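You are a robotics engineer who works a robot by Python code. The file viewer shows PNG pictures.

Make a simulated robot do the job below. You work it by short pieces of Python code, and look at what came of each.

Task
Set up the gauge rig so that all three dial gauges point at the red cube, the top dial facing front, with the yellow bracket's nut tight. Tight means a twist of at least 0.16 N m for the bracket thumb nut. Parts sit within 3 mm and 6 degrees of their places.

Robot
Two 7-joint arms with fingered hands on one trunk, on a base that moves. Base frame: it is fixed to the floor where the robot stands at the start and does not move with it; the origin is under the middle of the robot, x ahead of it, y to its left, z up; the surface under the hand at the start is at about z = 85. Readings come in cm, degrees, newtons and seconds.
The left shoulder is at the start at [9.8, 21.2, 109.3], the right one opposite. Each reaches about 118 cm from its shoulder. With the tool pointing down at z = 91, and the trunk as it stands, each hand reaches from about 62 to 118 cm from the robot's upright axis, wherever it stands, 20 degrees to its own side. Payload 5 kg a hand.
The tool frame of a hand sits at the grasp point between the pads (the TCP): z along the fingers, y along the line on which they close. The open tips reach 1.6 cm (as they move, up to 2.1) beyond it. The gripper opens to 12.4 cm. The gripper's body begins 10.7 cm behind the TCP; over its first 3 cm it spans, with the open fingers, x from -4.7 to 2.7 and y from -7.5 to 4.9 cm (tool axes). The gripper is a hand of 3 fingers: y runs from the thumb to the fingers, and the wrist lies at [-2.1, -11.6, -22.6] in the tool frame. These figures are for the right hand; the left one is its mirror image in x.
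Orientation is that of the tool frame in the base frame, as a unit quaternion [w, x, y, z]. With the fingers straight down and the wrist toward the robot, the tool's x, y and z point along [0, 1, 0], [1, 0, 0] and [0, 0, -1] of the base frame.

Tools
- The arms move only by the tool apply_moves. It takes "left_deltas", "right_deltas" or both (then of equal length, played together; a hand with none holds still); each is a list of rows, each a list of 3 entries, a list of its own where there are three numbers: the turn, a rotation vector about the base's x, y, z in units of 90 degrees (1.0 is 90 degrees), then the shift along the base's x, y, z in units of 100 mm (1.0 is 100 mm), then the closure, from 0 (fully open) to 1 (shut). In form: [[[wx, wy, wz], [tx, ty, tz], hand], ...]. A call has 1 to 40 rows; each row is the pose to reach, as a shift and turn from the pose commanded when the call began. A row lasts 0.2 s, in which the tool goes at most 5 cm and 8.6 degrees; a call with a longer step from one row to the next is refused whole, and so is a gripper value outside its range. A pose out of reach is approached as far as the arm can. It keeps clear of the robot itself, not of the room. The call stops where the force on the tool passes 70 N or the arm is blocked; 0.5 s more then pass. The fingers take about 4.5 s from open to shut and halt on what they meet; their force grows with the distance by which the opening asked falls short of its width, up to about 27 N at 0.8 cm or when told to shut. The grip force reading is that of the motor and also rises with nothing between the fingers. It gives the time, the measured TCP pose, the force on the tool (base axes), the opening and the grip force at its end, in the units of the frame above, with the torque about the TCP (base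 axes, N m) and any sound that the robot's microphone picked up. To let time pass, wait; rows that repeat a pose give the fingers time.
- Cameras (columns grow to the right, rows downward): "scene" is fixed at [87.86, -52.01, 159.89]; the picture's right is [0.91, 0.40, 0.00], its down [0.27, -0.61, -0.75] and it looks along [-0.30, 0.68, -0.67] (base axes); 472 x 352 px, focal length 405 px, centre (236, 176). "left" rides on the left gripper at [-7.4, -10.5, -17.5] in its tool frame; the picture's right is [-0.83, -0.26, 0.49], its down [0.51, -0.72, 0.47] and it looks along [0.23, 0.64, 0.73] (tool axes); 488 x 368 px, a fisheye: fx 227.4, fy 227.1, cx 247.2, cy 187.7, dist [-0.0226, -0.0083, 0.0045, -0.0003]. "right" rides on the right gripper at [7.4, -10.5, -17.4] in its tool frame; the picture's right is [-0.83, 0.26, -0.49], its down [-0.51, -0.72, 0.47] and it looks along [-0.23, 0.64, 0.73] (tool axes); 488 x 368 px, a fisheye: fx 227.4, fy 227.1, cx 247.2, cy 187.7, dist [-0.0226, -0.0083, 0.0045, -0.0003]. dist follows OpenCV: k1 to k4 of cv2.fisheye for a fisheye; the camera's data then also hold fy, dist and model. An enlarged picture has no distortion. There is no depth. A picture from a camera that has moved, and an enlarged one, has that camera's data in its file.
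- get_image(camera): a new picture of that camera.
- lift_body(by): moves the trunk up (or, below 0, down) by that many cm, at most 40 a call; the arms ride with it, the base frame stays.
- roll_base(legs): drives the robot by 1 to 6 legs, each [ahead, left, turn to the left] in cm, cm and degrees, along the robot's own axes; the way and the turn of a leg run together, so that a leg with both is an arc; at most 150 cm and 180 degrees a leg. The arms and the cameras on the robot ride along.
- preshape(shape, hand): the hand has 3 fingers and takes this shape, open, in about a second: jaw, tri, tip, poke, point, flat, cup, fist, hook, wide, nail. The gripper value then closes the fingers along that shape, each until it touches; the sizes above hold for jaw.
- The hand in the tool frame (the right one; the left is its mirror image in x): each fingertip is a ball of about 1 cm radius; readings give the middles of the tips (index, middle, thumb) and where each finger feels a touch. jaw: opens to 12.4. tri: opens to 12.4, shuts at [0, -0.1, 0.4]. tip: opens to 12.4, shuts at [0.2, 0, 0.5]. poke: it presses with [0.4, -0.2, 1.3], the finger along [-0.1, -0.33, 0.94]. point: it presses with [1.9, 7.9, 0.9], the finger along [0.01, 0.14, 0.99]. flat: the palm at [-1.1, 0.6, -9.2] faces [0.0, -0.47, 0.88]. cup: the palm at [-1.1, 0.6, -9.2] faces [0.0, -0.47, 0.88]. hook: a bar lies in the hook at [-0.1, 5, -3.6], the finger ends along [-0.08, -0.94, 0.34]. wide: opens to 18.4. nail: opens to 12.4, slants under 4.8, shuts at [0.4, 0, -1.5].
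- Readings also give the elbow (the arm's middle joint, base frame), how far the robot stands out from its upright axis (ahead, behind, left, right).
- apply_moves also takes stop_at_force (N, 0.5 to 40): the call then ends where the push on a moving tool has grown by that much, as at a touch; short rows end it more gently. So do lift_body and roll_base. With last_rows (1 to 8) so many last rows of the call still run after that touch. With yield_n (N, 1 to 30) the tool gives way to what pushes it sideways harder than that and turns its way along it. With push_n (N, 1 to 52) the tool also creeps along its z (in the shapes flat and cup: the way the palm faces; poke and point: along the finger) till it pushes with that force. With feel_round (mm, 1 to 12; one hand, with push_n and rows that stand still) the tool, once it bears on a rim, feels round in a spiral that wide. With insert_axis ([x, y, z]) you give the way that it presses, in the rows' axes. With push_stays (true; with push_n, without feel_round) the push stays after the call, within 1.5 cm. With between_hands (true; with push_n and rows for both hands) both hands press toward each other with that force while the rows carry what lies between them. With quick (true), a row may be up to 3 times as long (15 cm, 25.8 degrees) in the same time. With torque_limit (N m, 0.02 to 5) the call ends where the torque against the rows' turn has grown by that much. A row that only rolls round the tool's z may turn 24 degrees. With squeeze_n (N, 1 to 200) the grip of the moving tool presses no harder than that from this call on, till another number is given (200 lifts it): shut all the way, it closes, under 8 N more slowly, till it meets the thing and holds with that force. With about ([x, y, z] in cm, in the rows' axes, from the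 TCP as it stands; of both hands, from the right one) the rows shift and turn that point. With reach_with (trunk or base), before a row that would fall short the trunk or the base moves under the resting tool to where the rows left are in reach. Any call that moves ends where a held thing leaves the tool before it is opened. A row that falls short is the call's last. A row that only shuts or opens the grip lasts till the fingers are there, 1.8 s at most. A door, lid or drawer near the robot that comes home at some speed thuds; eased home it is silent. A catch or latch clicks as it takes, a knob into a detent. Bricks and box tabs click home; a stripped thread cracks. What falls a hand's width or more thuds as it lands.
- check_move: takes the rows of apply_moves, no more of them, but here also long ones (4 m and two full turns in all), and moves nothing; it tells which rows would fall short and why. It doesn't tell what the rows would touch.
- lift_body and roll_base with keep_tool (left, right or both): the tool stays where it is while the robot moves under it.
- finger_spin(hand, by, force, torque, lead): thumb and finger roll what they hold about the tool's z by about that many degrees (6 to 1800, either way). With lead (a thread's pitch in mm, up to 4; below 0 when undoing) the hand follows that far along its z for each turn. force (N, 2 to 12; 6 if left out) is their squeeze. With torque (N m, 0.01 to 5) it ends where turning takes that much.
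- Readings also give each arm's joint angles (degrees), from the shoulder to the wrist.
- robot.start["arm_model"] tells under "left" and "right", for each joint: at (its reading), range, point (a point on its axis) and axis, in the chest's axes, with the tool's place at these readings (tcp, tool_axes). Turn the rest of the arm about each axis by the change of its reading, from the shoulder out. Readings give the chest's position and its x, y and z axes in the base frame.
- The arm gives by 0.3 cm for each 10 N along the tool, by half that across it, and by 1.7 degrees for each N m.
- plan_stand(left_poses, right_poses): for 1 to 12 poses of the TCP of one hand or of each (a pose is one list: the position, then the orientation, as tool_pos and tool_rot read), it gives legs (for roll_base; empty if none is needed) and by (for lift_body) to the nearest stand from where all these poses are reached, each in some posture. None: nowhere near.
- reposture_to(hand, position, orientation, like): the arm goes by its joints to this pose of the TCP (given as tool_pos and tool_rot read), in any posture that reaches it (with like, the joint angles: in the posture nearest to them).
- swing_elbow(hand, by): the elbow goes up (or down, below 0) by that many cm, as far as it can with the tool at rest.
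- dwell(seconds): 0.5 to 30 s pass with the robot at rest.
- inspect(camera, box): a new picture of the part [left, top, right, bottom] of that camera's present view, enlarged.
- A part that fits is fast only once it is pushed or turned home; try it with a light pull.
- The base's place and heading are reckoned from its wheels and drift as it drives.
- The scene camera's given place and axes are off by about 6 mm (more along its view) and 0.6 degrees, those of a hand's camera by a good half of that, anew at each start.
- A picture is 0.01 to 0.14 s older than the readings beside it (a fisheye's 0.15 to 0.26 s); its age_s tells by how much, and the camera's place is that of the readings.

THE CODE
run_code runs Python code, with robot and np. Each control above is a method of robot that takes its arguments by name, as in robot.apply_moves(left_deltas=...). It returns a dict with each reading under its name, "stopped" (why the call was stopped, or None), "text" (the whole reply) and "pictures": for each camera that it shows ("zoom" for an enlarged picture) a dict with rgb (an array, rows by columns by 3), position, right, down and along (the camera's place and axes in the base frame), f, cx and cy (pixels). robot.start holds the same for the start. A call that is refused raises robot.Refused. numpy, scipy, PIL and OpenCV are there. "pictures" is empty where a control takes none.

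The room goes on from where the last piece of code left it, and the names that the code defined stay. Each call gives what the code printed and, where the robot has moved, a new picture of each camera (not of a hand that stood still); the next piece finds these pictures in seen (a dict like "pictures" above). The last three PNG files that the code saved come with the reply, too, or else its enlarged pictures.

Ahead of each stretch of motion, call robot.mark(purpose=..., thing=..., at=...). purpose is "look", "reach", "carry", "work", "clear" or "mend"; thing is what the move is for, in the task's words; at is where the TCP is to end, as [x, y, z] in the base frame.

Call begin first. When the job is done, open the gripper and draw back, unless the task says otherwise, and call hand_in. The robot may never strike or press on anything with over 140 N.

Request:
begin()

```text
The code runs in /workdir/runs/start0.
clock: 0.0
left_tool_pos: [76.34, 38.12, 118.94]
left_tool_rot: [0.0, 0.707, 0.707, 0.0]
left_force: [0.6, 0.4, 0.9]
left_ft_torque: [0.02, 0.02, 0.03]
left_opening: 12.36
left_gripper_force: 0.0
left_shape: jaw
left_fingertips: [[-0.88, 7.12, 0.43], [1.66, 7.12, 0.51], [-0.01, -7.17, 0.2]]
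left_joint angles: [112.9, 45.5, -24.2, 96.8, 57.3, -115.2, 24.2]
left_elbow: [44.32, 54.35, 104.94]
right_tool_pos: [65.46, -27.12, 114.37]
right_tool_rot: [0.001, 0.707, 0.707, 0.0]
right_force: [-0.7, 0.6, -0.9]
right_ft_torque: [-0.01, 0.0, -0.01]
right_opening: 12.37
right_gripper_force: 0.0
right_shape: jaw
right_fingertips: [[0.88, 7.12, 0.44], [-1.56, 7.21, 0.46], [-0.08, -7.18, 0.23]]
right_joint angles: [115.0, 53.7, -36.2, 119.5, -108.3, 112.4, -130.7]
right_elbow: [39.94, -58.42, 106.73]
trunk travel left (down, up): [-28.2, 28.1]
robot x, y, heading: [0.19, -0.09, 0.1]
stands out: [85.8, 29.6, 63.7, 68.1]
chest position: [8.12, 0.01, 110.57]
chest axes: [[0.8109, 0.0, -0.5851], [0.0, 1.0, 0.0], [0.5851, 0.0, 0.8109]]
at 0 s; pictures: scene, right, left
```

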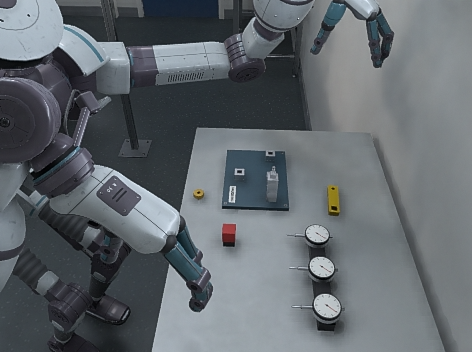

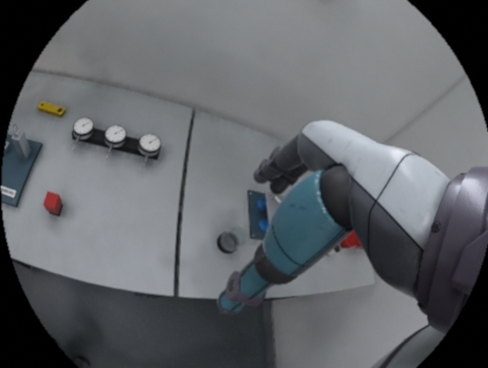

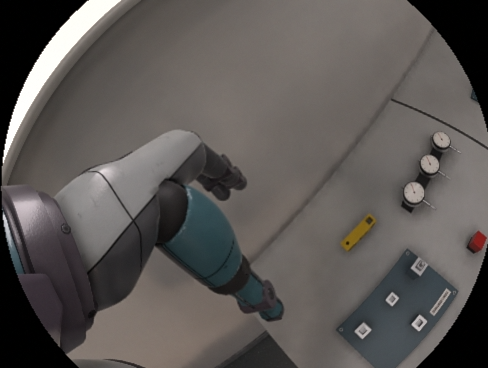

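```python
from PIL import Image
import cv2
print(robot.start.keys())
def save(p,name):
    Image.fromarray(np.asarray(p['rgb']).astype(np.uint8)).save(name)
def zoom(cam,box,name=None):
    r=robot.inspect(camera=cam,box=box)
    p=r['pictures']['zoom']
    if name: save(p,name)
    return p
z1=zoom('scene',[180,135,300,225],'z1.png')
z2=zoom('scene',[270,215,380,340],'z2.png')
z3=zoom('left',[330,240,470,368],'z3.png')
for z in (z1,z2,z3): print({k:(v if k!='rgb' else v.shape) for k,v in z.items()})
print(robot.start['arm_model'])
```

```text
dict_keys(['stopped', 'text', 'clock', 'left_tool_pos', 'left_tool_rot', 'left_force', 'left_ft_torque', 'left_opening', 'left_gripper_force', 'left_shape', 'left_fingertips', 'left_joint angles', 'left_elbow', 'right_tool_pos', 'right_tool_rot', 'right_force', 'right_ft_torque', 'right_opening', 'right_gripper_force', 'right_shape', 'right_fingertips', 'right_joint angles', 'right_elbow', 'trunk travel left (down, up)', 'robot x, y, heading', 'stands out', 'chest position', 'chest axes', 'pictures', 'arm_model'])
{'position': array([ 87.86, -52.01, 159.89]), 'right': array([0.9149, 0.4036, 0.    ]), 'down': array([ 0.2688, -0.6093, -0.746 ]), 'along': array([-0.3011,  0.6825, -0.666 ]), 'f': 1585.3, 'cx': 220.4, 'cy': 160.4, 'age_s': 0.032, 'rgb': (352, 472, 3)}
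{'position': array([ 87.86, -52.01, 159.89]), 'right': array([0.9149, 0.4036, 0.    ]), 'down': array([ 0.2688, -0.6093, -0.746 ]), 'along': array([-0.3011,  0.6825, -0.666 ]), 'f': 1141.4, 'cx': -14.6, 'cy': -109.8, 'age_s': 0.032, 'rgb': (352, 472, 3)}
{'position': array([ 65.71,  30.82, 136.34]), 'right': array([-0.2606, -0.8306, -0.4923]), 'down': array([-0.7218,  0.5063, -0.472 ]), 'along': array([ 0.6412,  0.2322, -0.7314]), 'f': 257.1, 'cx': -63.6, 'cy': -63.6, 'age_s': 0.159, 'rgb': (488, 488, 3)}
{'left': {'at': [112.91, 45.51, -24.22, 96.84, 57.33, -115.17, 24.2], 'range': [[-66.0, 170.0], [-23.0, 147.0], [-147.0, 147.0], [2.0, 144.0], [-164.0, 164.0], [-115.0, 115.0], [-172.0, 172.0]], 'point': [[2.0, 12.79, 0.0], [2.0, 21.17, 0.0], [11.26, 31.41, 3.92], [32.57, 54.27, 16.48], [32.55, 51.46, 30.78], [27.69, 40.33, 58.25], [32.94, 40.33, 56.62]], 'axis': [[0.0, -1.0, 0.0], [-0.3894, 0.0, 0.9211], [-0.6454, -0.7134, -0.2728], [0.759, -0.6391, -0.1245], [0.1618, 0.3704, -0.9146], [-0.1211, -0.9124, -0.391], [-0.9552, 0.0, 0.2959]], 'slides': [False, False, False, False, False, False, False], 'tcp': [50.27, 38.19, 46.73], 'tool_axes': [[-0.0002, 1.0, -0.0007], [0.8112, 0.0006, 0.5848], [0.5848, -0.0004, -0.8112]]}, 'right': {'at': [114.98, 53.67, -36.2, 119.5, -108.28, 112.37, -130.7], 'range': [[-66.0, 170.0], [-23.0, 147.0], [-147.0, 147.0], [2.0, 144.0], [-164.0, 164.0], [-115.0, 115.0], [-172.0, 172.0]], 'point': [[2.0, -12.8, 0.0], [2.0, -21.17, 0.0], [9.71, -32.74, 3.59], [28.02, -58.46, 15.32], [27.23, -50.45, 27.47], [21.66, -29.39, 48.14], [26.91, -29.39, 46.52]], 'axis': [[0.0, -1.0, 0.0], [0.4222, 0.0, -0.9065], [0.5371, -0.8056, 0.2502], [-0.8386, -0.4781, 0.2609], [-0.1857, 0.7012, 0.6883], [-0.2232, 0.6521, -0.7245], [0.9556, -0.0004, -0.2947]], 'slides':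 [False, False, False, False, False, False, False], 'tcp': [44.25, -27.26, 36.65], 'tool_axes': [[0.0003, 1.0, -0.0002], [0.8105, -0.0002, 0.5858], [0.5858, -0.0003, -0.8105]]}}
at 0 s; pictures: z1.png, z2.png, z3.png
```

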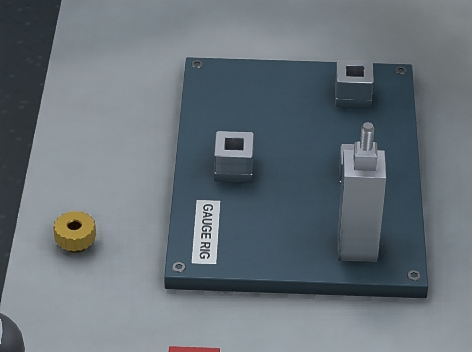

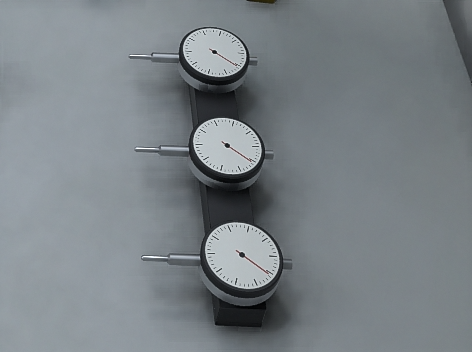

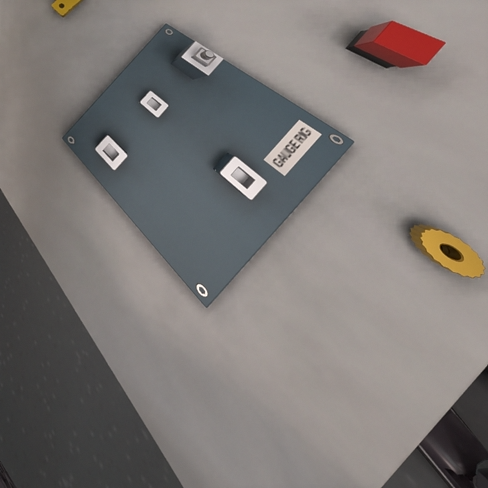

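```python
def big(p,name,s=2):
    im=Image.fromarray(np.asarray(p['rgb']).astype(np.uint8))
    im.resize((im.width*s,im.height*s),Image.BICUBIC).save(name)
z4=zoom('scene',[300,175,366,225]); big(z4,'z4.png')
z5=zoom('scene',[196,210,262,260]); big(z5,'z5.png')
z6=zoom('scene',[240,155,306,210]); big(z6,'z6.png')
```

```text
at 0 s; pictures: z4.png, z5.png, z6.png
```

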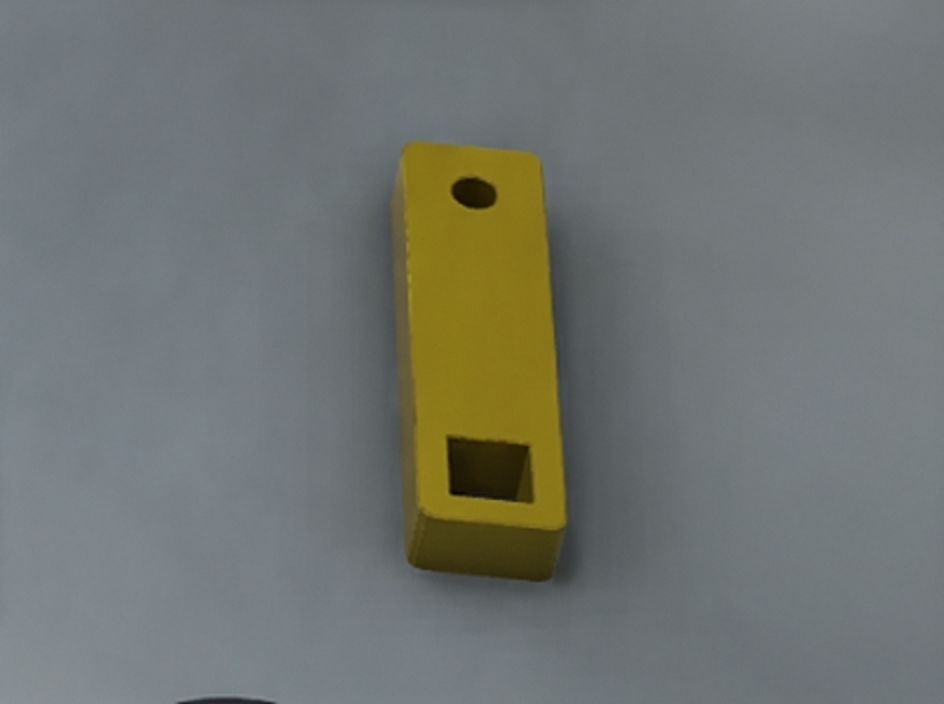

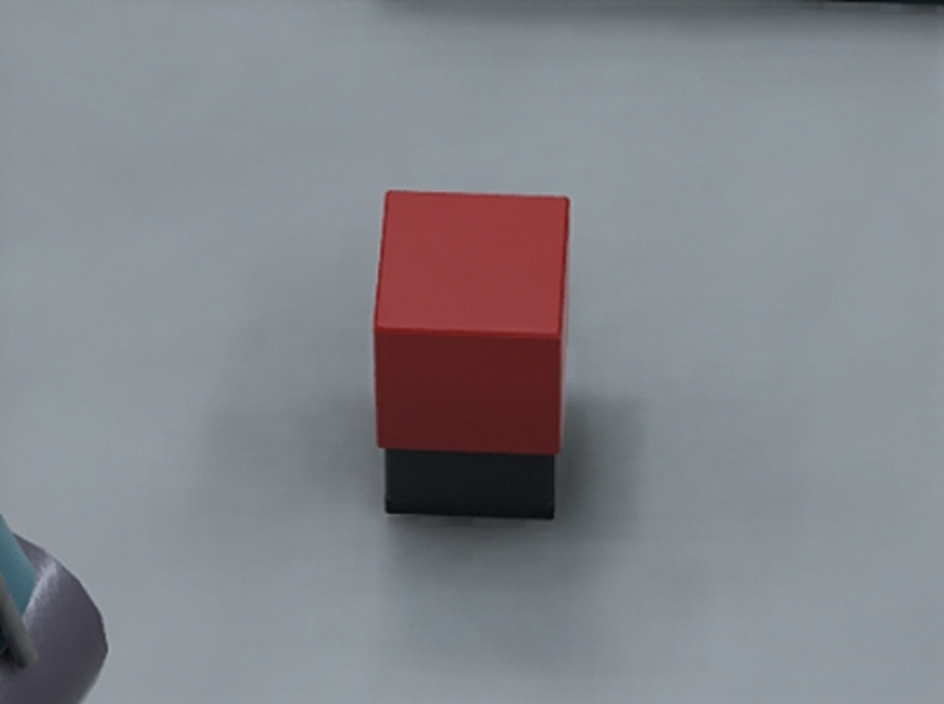

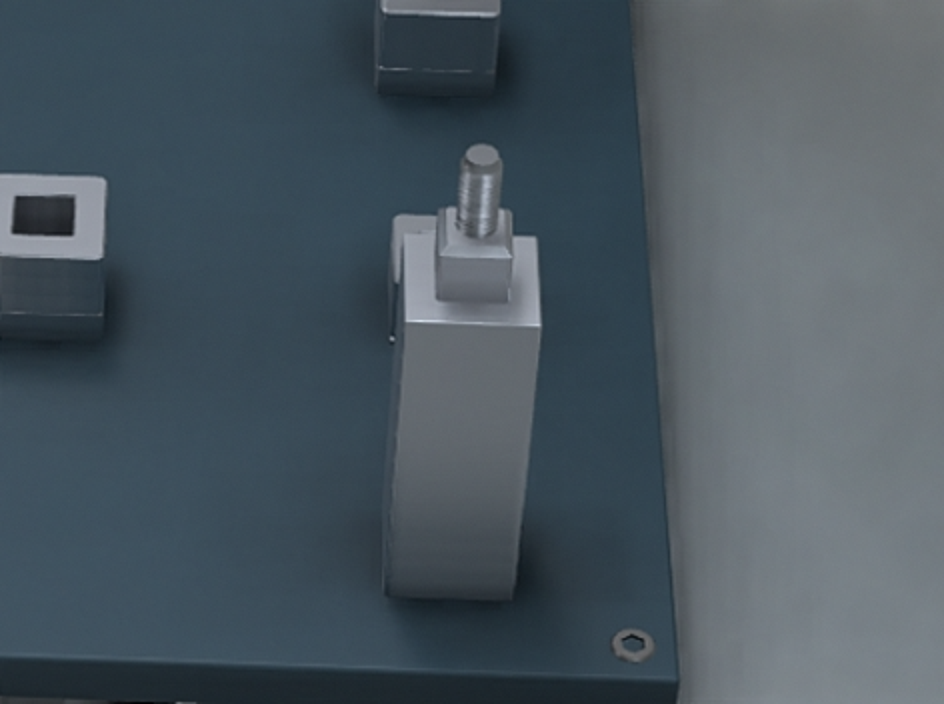

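```python
z7=zoom('right',[60,100,170,180]); big(z7,'z7.png')
z8=zoom('right',[0,90,90,230]); big(z8,'z8.png')
z9=zoom('left',[335,205,385,260]); big(z9,'z9.png')
```

```text
at 0 s; pictures: z7.png, z8.png, z9.png
```

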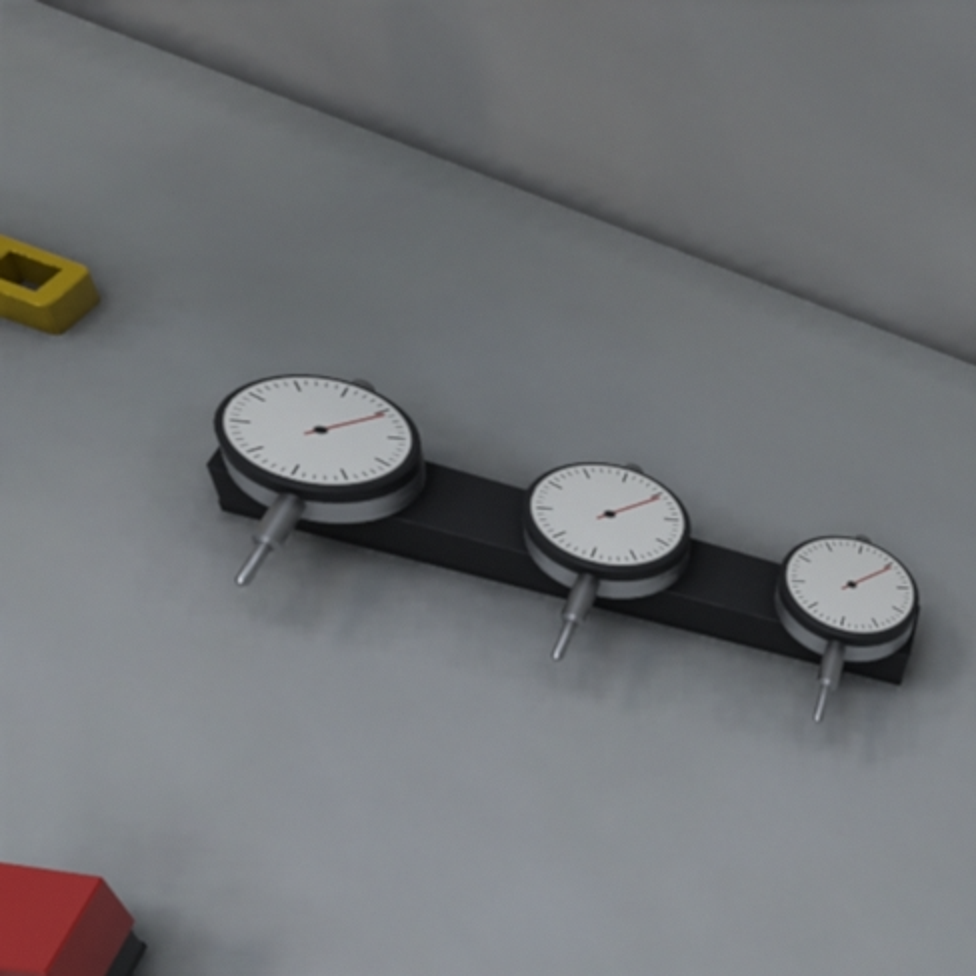

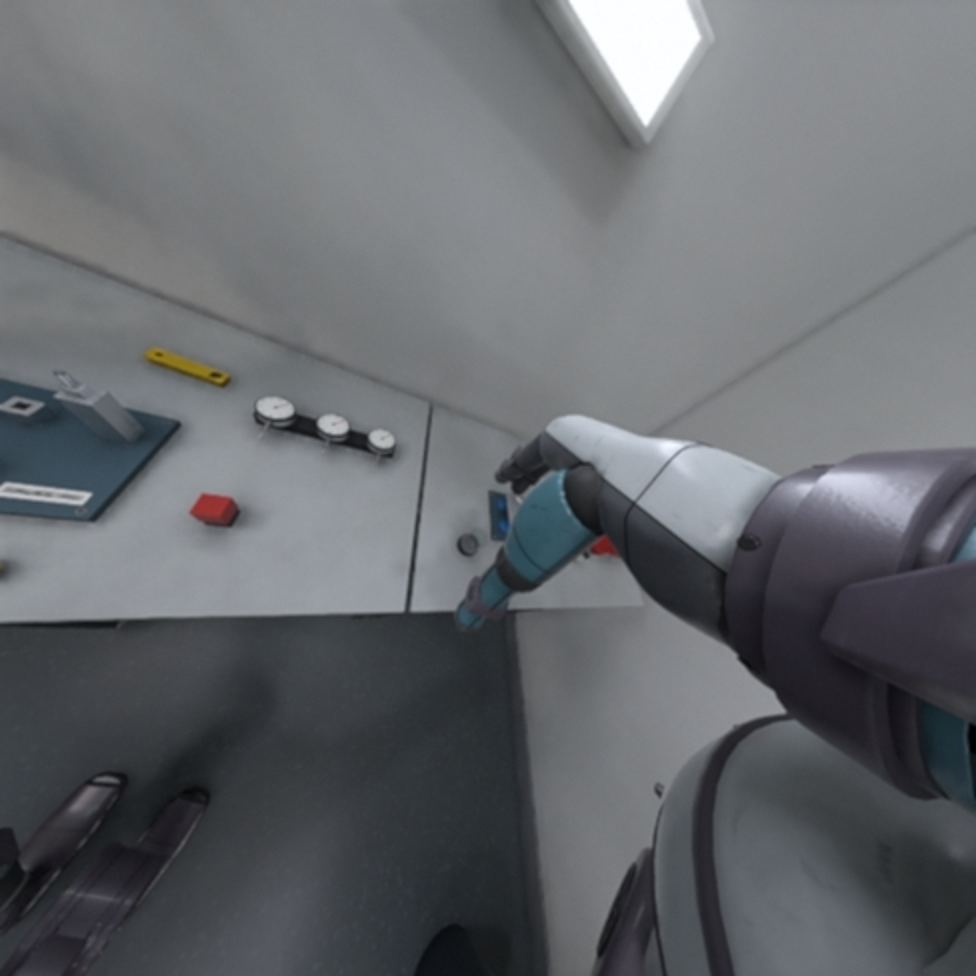

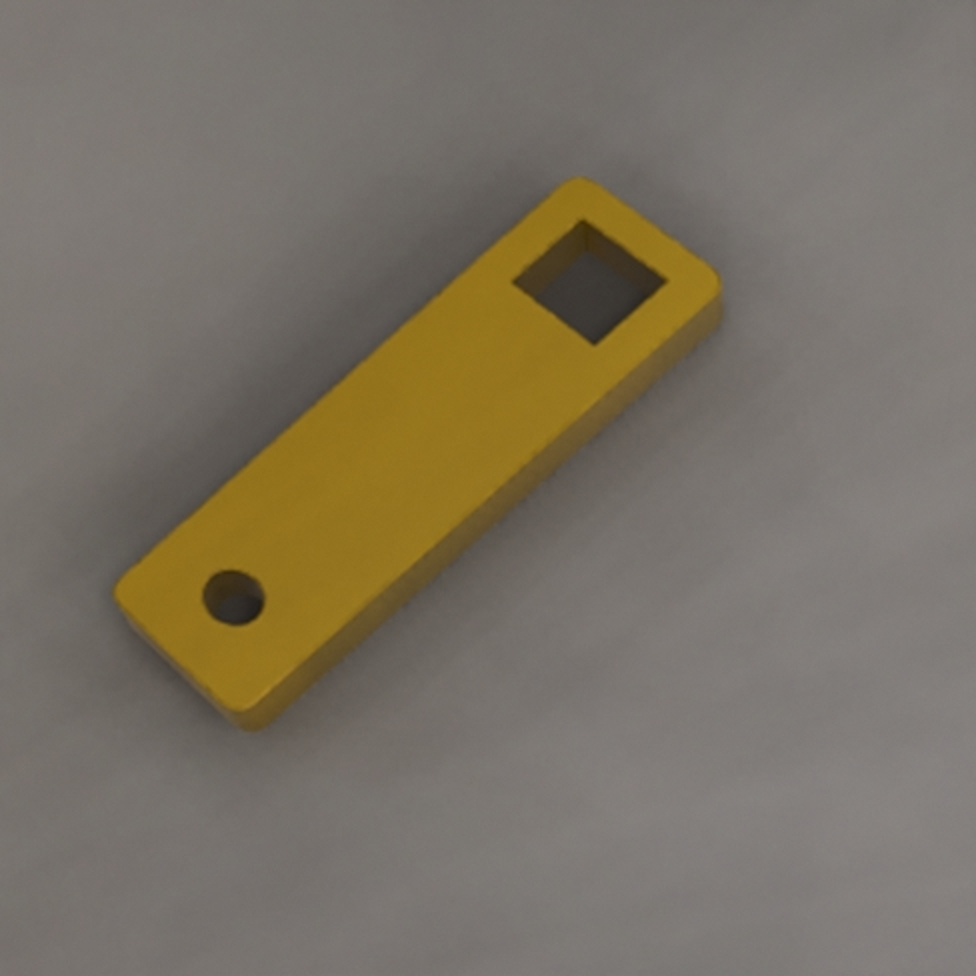

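```python
z10=zoom('left',[378,252,438,312]); big(z10,'z10.png')
z11=zoom('left',[345,285,435,345]); big(z11,'z11.png')
z12=zoom('left',[395,125,470,220]); big(z12,'z12.png')
```

```text
at 0 s; pictures: z10.png, z11.png, z12.png
```

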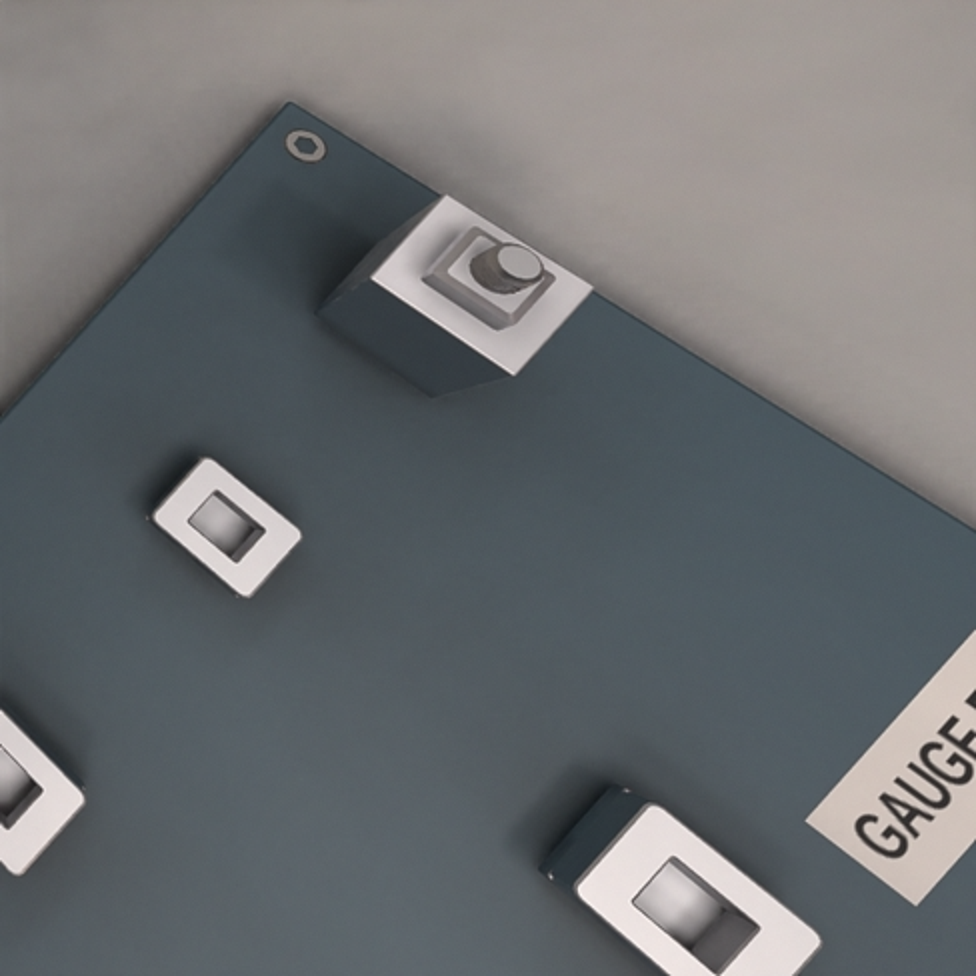

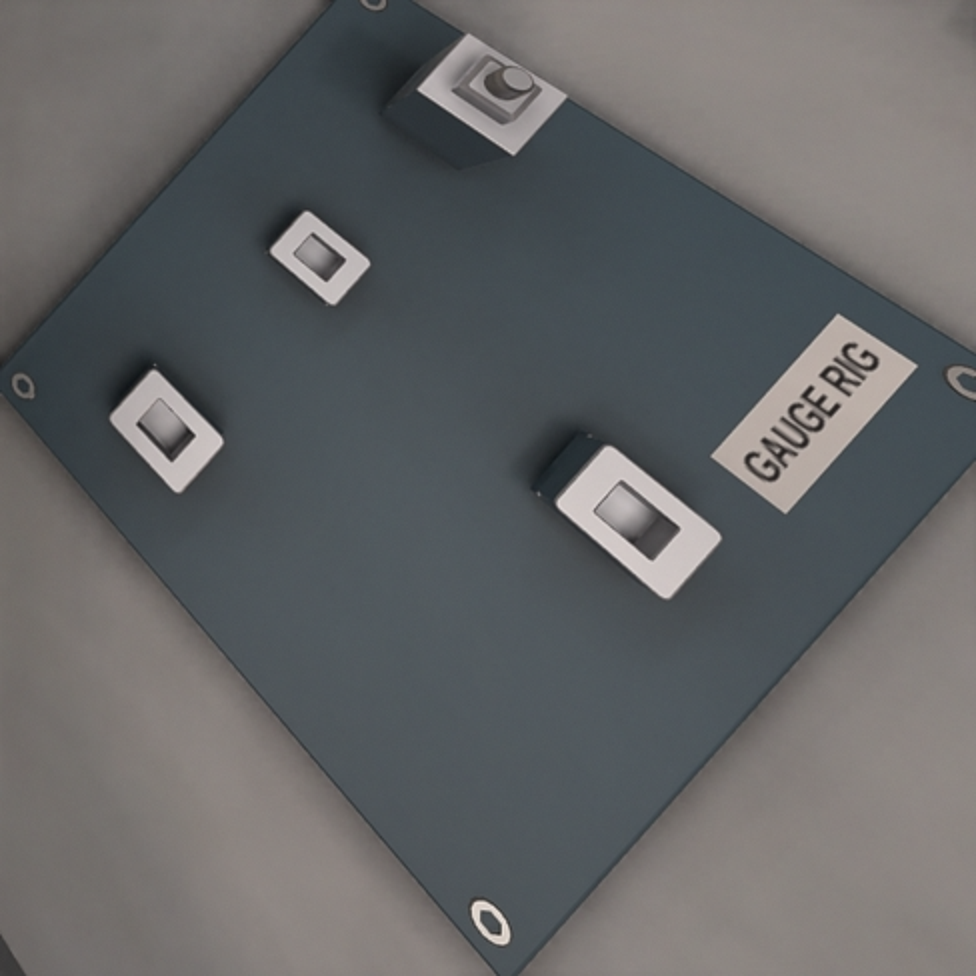

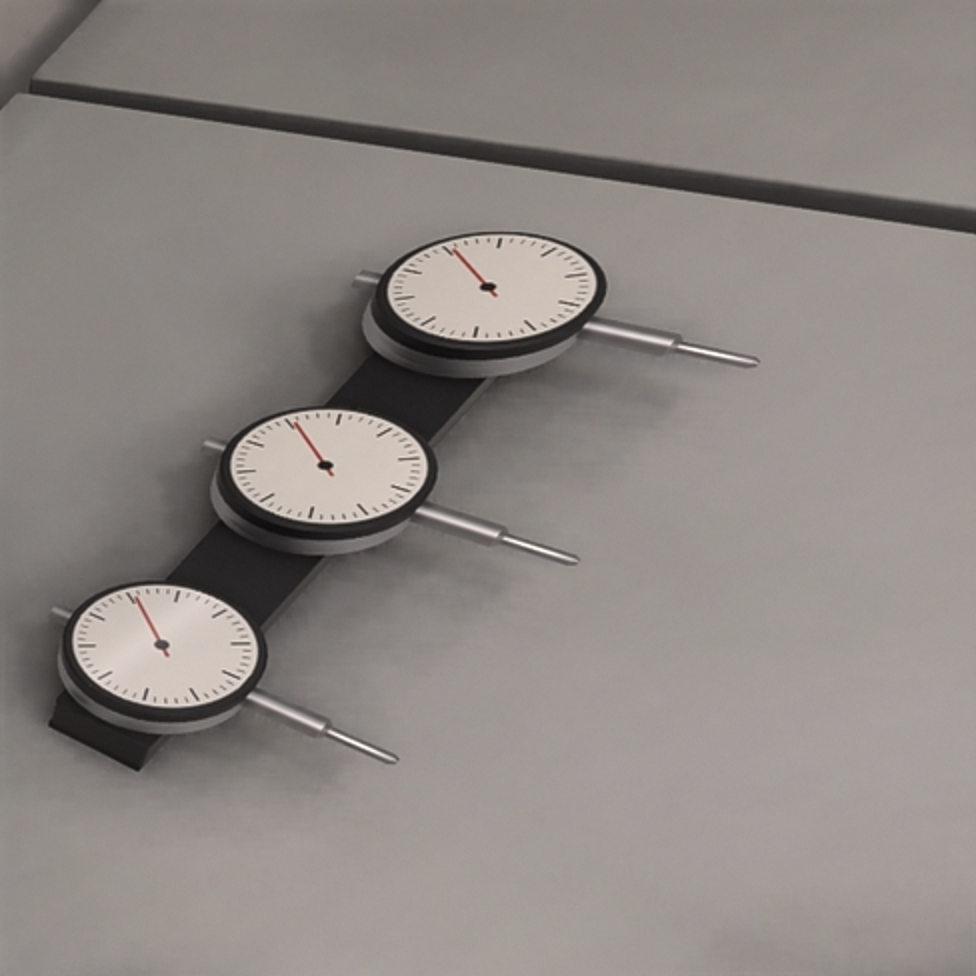

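```python
z13=zoom('right',[36,186,72,222]); big(z13,'z13.png')
z14=zoom('right',[200,170,380,270]); big(z14,'z14.png')
z15=zoom('right',[66,110,106,156]); big(z15,'z15.png')
```

```text
at 0 s; pictures: z13.png, z14.png, z15.png
```

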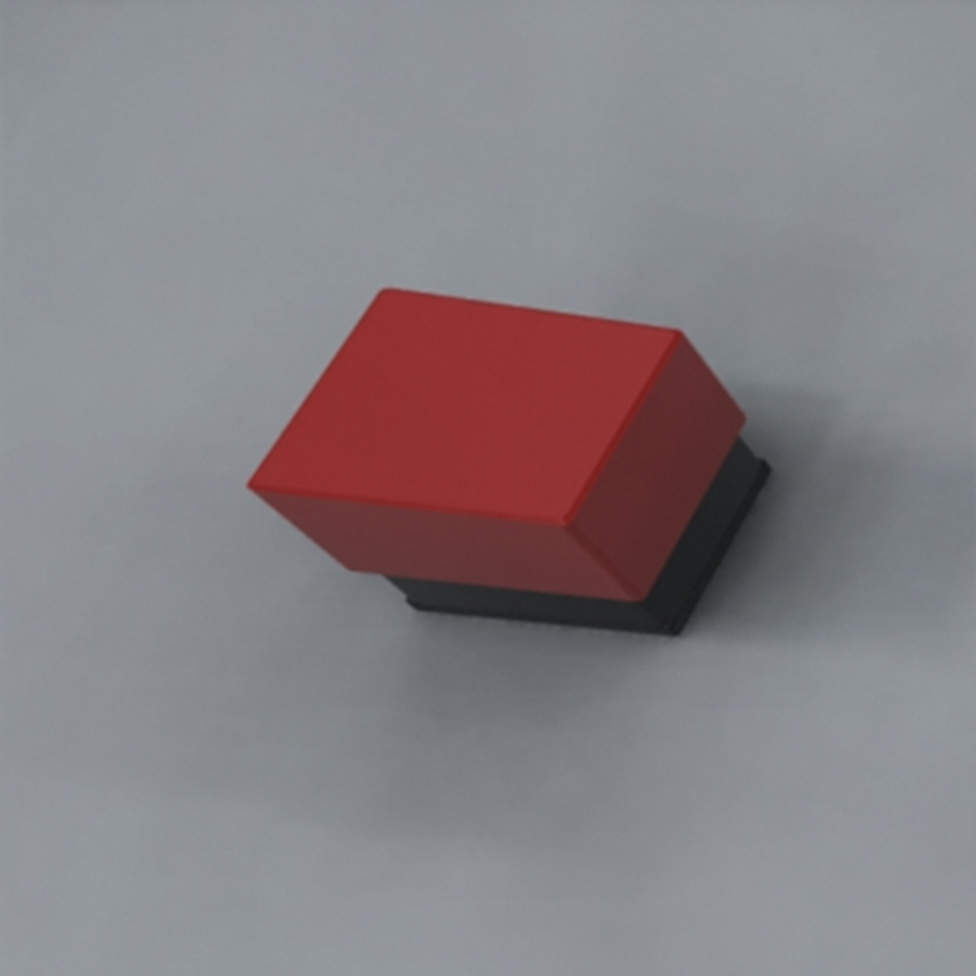

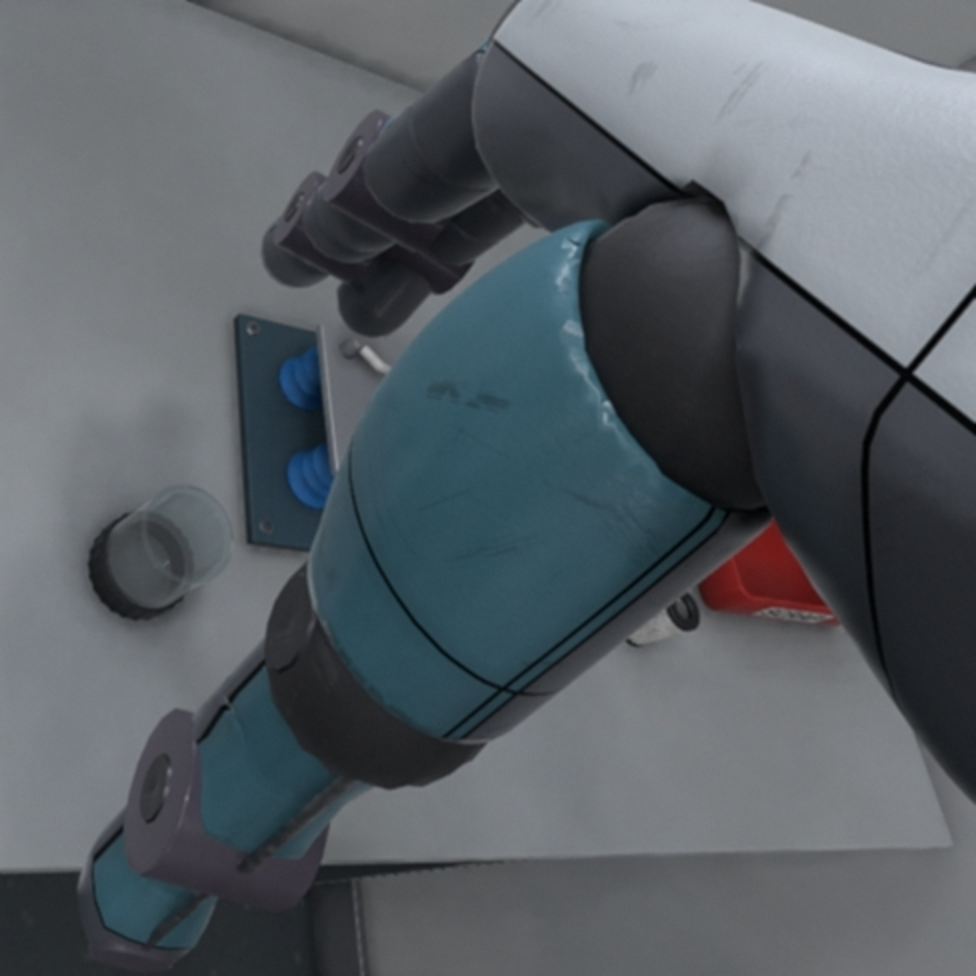

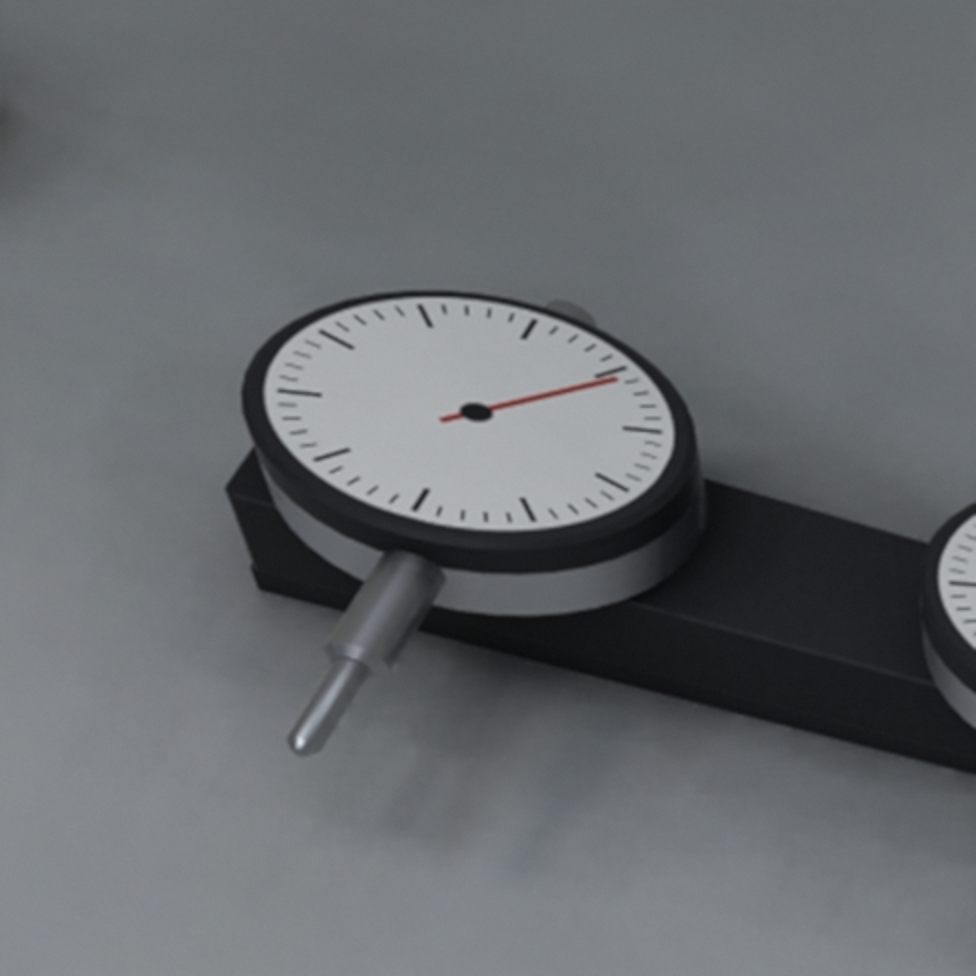

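```python
from scipy.spatial.transform import Rotation as Rot
from scipy.optimize import least_squares
np.set_printoptions(precision=2,suppress=True,linewidth=150)
OBS=[]
def add(cam,p,s,d,sig=1.0):
    for k,(u,v) in d.items(): OBS.append((cam,p,k,u/s,v/s,sig))
add('scene',z1,1,dict(sFF=(197,64),sFB=(401.5,70),sNF=(179,267),sNB=(414,275),sockF=(234,144),sockL=(355,71),stud=(367.5,126),nut=(74.5,226)))
add('scene',z6,2,dict(stud=(482,155),sNB=(632,645),pNF=(405,323),pNB=(541,325),pFB=(537,238),pFF=(405,235),sockF=(44,215)))
add('left',z10,2,dict(sNB=(306,145),stud=(519,262),pNB=(445,195),pNF=(594,288),pFF=(514,375),pFB=(371,277),sockF=(695,915)))
add('left',z11,2,dict(sFB=(23,385),sFF=(490,921),sNF=(964,383),sockF=(637,520),sockL=(165,428)))
add('left',z3,1,dict(nut=(452,252),sNF=(336,140),sFF=(202,290)))
add('scene',z2,1,dict(G1=(214.5,52),G2=(227,145.5),G3=(241.5,254.5),T1=(129,56.5),T2=(135,149.5),T3=(141.5,258)))
add('left',z12,2,dict(G1=(162,645),G2=(325,465),G3=(488,287),T1=(398,761),T2=(579,561),T3=(760,363)))
add('right',z7,2,dict(G1=(320,430),G2=(610,514),G3=(851,584),T1=(240,583),T2=(557,658),T3=(818,721)))
add('right',z15,2,dict(G1=(476,412),T1=(301,750)))
add('scene',z4,2,dict(bR=(474,192),bFF=(447,436),bFB=(530,443),bNB=(534,503),bNF=(449,495)))
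add('left',z9,2,dict(bR=(233,597),bNB=(583,219),bNF=(668,281),bFF=(595,345),bFB=(512,282)))
add('scene',z5,2,dict(cFF=(387,190),cFB=(570,197),cNB=(561,334),cNF=(375,327)))
add('right',z13,2,dict(cFB=(384,288),cNB=(681,330),cNF=(567,524),cFF=(248,486)),2)
CAMS=['scene','left','right']
CORR={c:np.zeros(6) for c in CAMS}
def campose(cam,p,corr=None):
    c=(corr or CORR)[cam]
    R=np.array([p['right'],p['down'],p['along']]).T
    U,_,Vt=np.linalg.svd(R); R=U@Vt
    return np.array(p['position'])+R@c[:3], R@Rot.from_rotvec(np.radians(c[3:])).as_matrix()
def proj(cam,p,X,corr=None):
    o,R=campose(cam,p,corr); q=(np.asarray(X,float)-o)@R
    return np.stack([p['cx']+p['f']*q[...,0]/q[...,2],p['cy']+p['f']*q[...,1]/q[...,2]],-1)
def ray(cam,p,u,v,s=1):
    o,R=campose(cam,p); d=R@np.array([(u/s-p['cx'])/p['f'],(v/s-p['cy'])/p['f'],1]); return o,d/np.linalg.norm(d)
def onz(cam,p,u,v,z,s=1):
    o,d=ray(cam,p,u,v,s); return o+d*(z-o[2])/d[2]
def tri(rays):
    A=np.zeros((3,3));b=np.zeros(3)
    for o,d in rays:
        M=np.eye(3)-np.outer(d,d);A+=M;b+=M@o
    X=np.linalg.solve(A,b)
    return X,[float(np.linalg.norm(np.cross(X-o,d)).round(2)) for o,d in rays]
for z in (z7,z9,z10,z12,z13): print({k:v for k,v in z.items() if k!='rgb'})
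names=sorted({o[2] for o in OBS})
P={}
for n in names:
    P[n],e=tri([ray(c,p,u,v) for c,p,k,u,v,s in OBS if k==n]); print(n,P[n],e)
```

```text
{'position': array([ 54.91, -20.06, 131.66]), 'right': array([ 0.26, -0.83,  0.49]), 'down': array([-0.72, -0.51, -0.47]), 'along': array([ 0.64, -0.23, -0.73]), 'f': 566.6, 'cx': 688.5, 'cy': 415.4, 'age_s': 0.188}
{'position': array([ 65.71,  30.82, 136.34]), 'right': array([-0.26, -0.83, -0.49]), 'down': array([-0.72,  0.51, -0.47]), 'along': array([ 0.64,  0.23, -0.73]), 'f': 1495.2, 'cx': -611.5, 'cy': -105.0, 'age_s': 0.159}
{'position': array([ 65.71,  30.82, 136.34]), 'right': array([-0.26, -0.83, -0.49]), 'down': array([-0.72,  0.51, -0.47]), 'along': array([ 0.64,  0.23, -0.73]), 'f': 679.0, 'cx': -461.4, 'cy': -179.1, 'age_s': 0.159}
{'position': array([ 65.71,  30.82, 136.34]), 'right': array([-0.26, -0.83, -0.49]), 'down': array([-0.72,  0.51, -0.47]), 'along': array([ 0.64,  0.23, -0.73]), 'f': 542.4, 'cx': -419.5, 'cy': 308.5, 'age_s': 0.159}
{'position': array([ 54.91, -20.06, 131.66]), 'right': array([ 0.26, -0.83,  0.49]), 'down': array([-0.72, -0.51, -0.47]), 'along': array([ 0.64, -0.23, -0.73]), 'f': 1136.2, 'cx': 1618.5, 'cy': 118.7, 'age_s': 0.188}
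G1 [81.23  9.76 89.5 ] [0.61, 0.79, 0.6, 0.62]
G2 [84.3   1.51 89.34] [0.44, 0.55, 0.83]
G3 [87.48 -6.86 89.35] [0.4, 0.55, 0.79]
T1 [74.98  7.35 88.57] [0.63, 0.74, 0.6, 0.59]
T2 [78.04 -0.92 88.43] [0.45, 0.53, 0.82]
T3 [81.22 -9.32 88.43] [0.4, 0.54, 0.78]
bFB [82.58 23.19 86.31] [0.1, 0.1]
bFF [81.2  22.79 86.29] [0.12, 0.12]
bNB [82.98 21.81 86.26] [0.09, 0.09]
bNF [81.59 21.41 86.26] [0.12, 0.12]
bR [80.13 29.17 86.36] [0.12, 0.12]
cFB [63.6   3.14 91.91] [0.12, 0.12]
cFF [60.95  2.04 92.05] [0.16, 0.16]
cNB [64.6   0.56 91.88] [0.13, 0.13]
cNF [61.95 -0.52 91.95] [0.15, 0.15]
nut [48.81 13.17 86.6 ] [0.27, 0.27]
pFB [67.2  21.07 93.53] [0.18, 0.18]
pFF [64.83 20.16 93.48] [0.19, 0.19]
pNB [68.09 18.76 93.5 ] [0.18, 0.18]
pNF [65.71 17.82 93.45] [0.2, 0.2]
sFB [63.09 38.03 86.4 ] [0.21, 0.21]
sFF [49.02 32.67 86.18] [0.42, 0.22, 0.2]
sNB [70.58 18.44 86.17] [0.13, 0.13, 0.25]
sNF [56.55 13.09 86.  ] [0.34, 0.21, 0.13]
sockF [56.04 23.07 88.5 ] [0.27, 0.25, 0.27, 0.26]
sockL [60.88 33.8  88.65] [0.26, 0.26]
stud [66.39 19.44 96.61] [0.16, 0.12, 0.27]
at 0 s; pictures: none, as the robot has not moved
```

```python
SAMEZ=[['sFF','sFB','sNF','sNB'],['G1','G2','G3'],['T1','T2','T3'],['bFB','bFF','bNB','bNF','bR'],['cFB','cFF','cNB','cNF'],['pFB','pFF','pNB','pNF'],['sockF','sockL']]
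EXTRA=[]
PRI={'scene':np.array([.4,.4,.7,.4,.4,.4]),'left':np.array([.25,.25,.35,.25,.25,.25]),'right':np.array([.25,.25,.35,.25,.25,.25])}
def BA(verbose=True):
    names=sorted({o[2] for o in OBS})
    for n in names:
        if n not in P: P[n],_=tri([ray(c,p,u,v) for c,p,k,u,v,s in OBS if k==n])
    x0=np.concatenate([CORR[c] for c in CAMS]+[P[n] for n in names])
    def un(x):
        return {c:x[6*i:6*i+6] for i,c in enumerate(CAMS)},{n:x[18+3*i:21+3*i] for i,n in enumerate(names)}
    def res(x):
        C,Q=un(x); r=[]
        for c,p,k,u,v,s in OBS:
            sg=np.hypot(0.6*s,p['f']*0.0004)
            r+=list((proj(c,p,Q[k],C)-[u,v])/sg)
        for c in CAMS: r+=list(C[c]/PRI[c])
        for g in SAMEZ:
            m=np.mean([Q[k][2] for k in g]); r+=[(Q[k][2]-m)/0.01 for k in g]
        for f in EXTRA: r+=list(np.atleast_1d(f(Q)))
        return np.array(r)
    s=least_squares(res,x0,loss='soft_l1',f_scale=2)
    C,Q=un(s.x); CORR.update(C);P.update(Q)
    cov=np.linalg.inv(s.jac.T@s.jac); sd=np.sqrt(np.diag(cov))
    r=res(s.x)[:2*len(OBS)].reshape(-1,2)
    print('rms',np.sqrt((r**2).mean()))
    for o,e in zip(OBS,r):
        if np.abs(e).max()>2.5: print('big',o[0],o[2],e)
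    for c in CAMS: print(c,CORR[c])
    if verbose:
        for i,n in enumerate(names): print(n,P[n],sd[18+3*i:21+3*i])
BA()
def ang(a,b): d=P[b]-P[a]; return round(float(np.degrees(np.arctan2(d[1],d[0]))),2),round(float(np.linalg.norm(d[:2])),2)
for a,b in [('sNF','sNB'),('sFF','sFB'),('sNF','sFF'),('sNB','sFB'),('G3','G1'),('T1','G1'),('T2','G2'),('T3','G3'),('cNF','cNB'),('cFF','cFB'),('cNF','cFF'),('cNB','cFB'),('bNF','bNB'),('bNF','bFF'),('pNF','pNB'),('stud','sockL')]: print(a,b,ang(a,b))
P['bS']=np.mean([P[k] for k in ['bFB','bFF','bNB','bNF']],0); print(P['bS'],ang('bS','bR'))
```

```text
rms 0.3429744661948813
scene [ 0.22  0.11 -0.06 -0.19  0.19  0.01]
left [-0.07 -0.41 -0.11  0.   -0.06 -0.02]
right [-0.32  0.29 -0.15 -0.21 -0.21 -0.28]
G1 [81.23  9.92 88.95] [0.28 0.24 0.41]
G2 [84.48  1.51 88.95] [0.29 0.23 0.41]
G3 [87.7  -6.88 88.95] [0.3  0.24 0.41]
T1 [74.9   7.47 88.07] [0.26 0.23 0.42]
T2 [78.16 -0.95 88.07] [0.27 0.23 0.42]
T3 [81.38 -9.37 88.07] [0.28 0.24 0.42]
bFB [83.16 23.   86.03] [0.29 0.27 0.43]
bFF [81.78 22.6  86.03] [0.29 0.27 0.43]
bNB [83.56 21.6  86.03] [0.29 0.26 0.43]
bNF [82.16 21.2  86.03] [0.29 0.26 0.43]
bR [80.71 29.05 86.03] [0.29 0.29 0.43]
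cFB [63.4   4.67 89.49] [0.25 0.23 0.42]
cFF [60.64  3.6  89.49] [0.25 0.23 0.42]
cNB [64.46  1.93 89.49] [0.25 0.23 0.42]
cNF [61.7   0.85 89.49] [0.25 0.23 0.42]
nut [49.26 12.95 86.5 ] [0.29 0.25 0.43]
pFB [67.68 20.85 93.3 ] [0.26 0.25 0.38]
pFF [65.3  19.94 93.3 ] [0.26 0.25 0.38]
pNB [68.57 18.52 93.3 ] [0.26 0.25 0.38]
pNF [66.18 17.59 93.3 ] [0.26 0.24 0.38]
sFB [63.53 38.05 85.92] [0.28 0.34 0.43]
sFF [49.33 32.57 85.92] [0.31 0.31 0.43]
sNB [71.15 18.24 85.93] [0.27 0.25 0.43]
sNF [56.96 12.86 85.92] [0.27 0.24 0.43]
sockF [56.48 22.9  88.27] [0.27 0.26 0.42]
sockL [61.33 33.76 88.27] [0.28 0.31 0.42]
stud [66.93 19.23 96.43] [0.25 0.24 0.36]
sNF sNB (20.77, 15.18)
sFF sFB (21.11, 15.22)
sNF sFF (111.19, 21.13)
sNB sFB (111.05, 21.22)
G3 G1 (111.07, 18.0)
T1 G1 (21.19, 6.79)
T2 G2 (21.28, 6.78)
T3 G3 (21.51, 6.79)
cNF cNB (21.35, 2.97)
cFF cFB (21.02, 2.96)
cNF cFF (110.99, 2.95)
cNB cFB (111.14, 2.93)
bNF bNB (16.05, 1.45)
bNF bFF (105.4, 1.45)
pNF pNB (21.42, 2.57)
stud sockL (111.08, 15.57)
[82.66 22.1  86.03] (105.7, 7.22)
at 0 s; pictures: none, as the robot has not moved
```

```python
YAW=21.1
U=np.array([np.cos(np.radians(YAW)),np.sin(np.radians(YAW)),0]);V=np.array([-U[1],U[0],0]);Z=np.array([0,0,1.])
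def zat(cam,p,u,v,xy,s=1):
    o,d=ray(cam,p,u,v,s); t=((np.array(xy[:2])-o[:2])@d[:2])/(d[:2]@d[:2]); X=o+t*d
    return round(float(X[2]),2), round(float(np.linalg.norm(X[:2]-xy[:2])),2)
def rig(X): d=np.asarray(X)-P['stud']; return np.array([d@U,d@V,X[2]])
print('cube bottom',zat('scene',z5,378,447,P['cNF'],2),zat('scene',z5,559,452,P['cNB'],2))
print('holder base', onz('scene',z5,385,513,84.9,2),onz('scene',z5,554,518,84.9,2))
print('post base',zat('scene',z6,388,597,P['pNF'],2))
for n,(u,v) in dict(a=(402,141),b=(543,152),c=(569,530),d=(418,517)).items():
    X=onz('scene',z4,u,v,86.03,2); print('br',n,X)
print('br bottom',zat('scene',z4,555,583,onz('scene',z4,569,530,86.03,2),2))
for n,(u,v) in dict(a=(580,170),b=(728,282),c=(243,718),d=(108,594)).items():
    X=onz('left',z9,u,v,86.03,2); print('br',n,X)
print('round hole',np.linalg.norm(onz('scene',z4,451,191,86.03,2)-onz('scene',z4,497,194,86.03,2)))
print('spigot base',rig(onz('scene',z6,436,299,93.3,2)),rig(onz('scene',z6,510,301,93.3,2)))
sb=onz('scene',z6,436,299,93.3,2)
print('spigot shoulder',zat('scene',z6,438,257,sb,2),'stud base',zat('scene',z6,477,226,P['stud'],2))
print('stud dia',np.linalg.norm(onz('scene',z6,459,180,95.8,2)-onz('scene',z6,502,180,95.8,2)))
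print('centre socket corners',tri([ray('scene',z6,393,214,2),ray('left',z10,247,601,2)]))
for z in (87,87.5):
  print([rig(onz('left',z10,u,v,z,2)) for u,v in [(217,490),(266,526),(237,562),(188,524)]])
  print([rig(onz('left',z10,u,v,z,2)) for u,v in [(206,455),(304,535),(247,601),(150,517)]])
print('sockF',[rig(onz('left',z11,u,v,88.27,2)) for u,v in [(622,480),(681,526),(653,561),(594,513)]])
print('sockF outer',[rig(onz('left',z11,u,v,88.27,2)) for u,v in [(609,442),(725,537),(669,602),(553,502)]])
print('sockL',[rig(onz('left',z11,u,v,88.27,2)) for u,v in [(160,397),(195,433),(172,461),(136,423)]])
print('gauge dia',np.linalg.norm(onz('scene',z2,200,257,88.8)-onz('scene',z2,283,257,88.8)))
print('stem end',tri([ray('scene',z2,169,259.5),ray('left',z12,677,344,2)]),P['G3'])
print('cap end',tri([ray('scene',z2,292,263.5),ray('left',z12,357,279,2)]))
print('rack',onz('scene',z2,215,325,84.9),onz('scene',z2,263,327,84.9))
z16=zoom('scene',[180,180,220,210]); big(z16,'z16.png')
z17=zoom('scene',[285,285,355,337]); big(z17,'z17.png')
z18=zoom('left',[440,320,488,368]); big(z18,'z18.png')
```

```text
cube bottom (86.52, 0.01) (86.55, 0.03)
holder base [61.79  0.82 84.9 ] [64.38  1.84 84.9 ]
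post base (85.87, 0.07)
br a [79.14 29.86 86.03]
br b [81.65 30.64 86.03]
br c [84.29 21.21 86.03]
br d [81.78 20.45 86.03]
br bottom (84.65, 0.01)
br a [84.24 21.19 86.03]
br b [81.78 20.55 86.03]
br c [79.08 29.88 86.03]
br d [81.54 30.63 86.03]
round hole 0.8507069098177465
spigot base [-0.69 -0.58 93.3 ] [ 0.72 -0.57 93.3 ]
spigot shoulder (94.37, 0.02) stud base (94.67, 0.02)
stud dia 0.8100897713079351
centre socket corners (array([62.93, 26.54, 87.66]), [0.0, 0.0])
[array([ 0.48,  6.59, 87.  ]), array([-0.56,  6.51, 87.  ]), array([-0.61,  7.66, 87.  ]), array([ 0.46,  7.73, 87.  ])]
[array([ 1.04,  6.08, 87.  ]), array([-1.14,  6.08, 87.  ]), array([-1.17,  8.23, 87.  ]), array([ 1.04,  8.22, 87.  ])]
[array([ 0.51,  6.64, 87.5 ]), array([-0.53,  6.55, 87.5 ]), array([-0.57,  7.69, 87.5 ]), array([ 0.48,  7.76, 87.5 ])]
[array([ 1.06,  6.13, 87.5 ]), array([-1.09,  6.13, 87.5 ]), array([-1.12,  8.26, 87.5 ]), array([ 1.06,  8.25, 87.5 ])]
sockF [array([-7.79,  6.54, 88.27]), array([-9.06,  6.49, 88.27]), array([-9.1 ,  7.81, 88.27]), array([-7.81,  7.86, 88.27])]
sockF outer [array([-7.17,  5.89, 88.27]), array([-9.71,  5.93, 88.27]), array([-9.73,  8.42, 88.27]), array([-7.13,  8.43, 88.27])]
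sockL [array([ 0.63, 14.93, 88.27]), array([-0.61, 14.92, 88.27]), array([-0.65, 16.2 , 88.27]), array([ 0.64, 16.22, 88.27])]
gauge dia 5.699404116353942
stem end (array([83.15, -8.72, 88.09]), [0.02, 0.02]) [87.7  -6.88 88.95]
cap end (array([91.  , -5.58, 88.04]), [0.03, 0.03])
rack [ 87.3  -10.31  84.9 ] [90.37 -9.12 84.9 ]
at 0 s; pictures: z16.png, z17.png, z18.png
```

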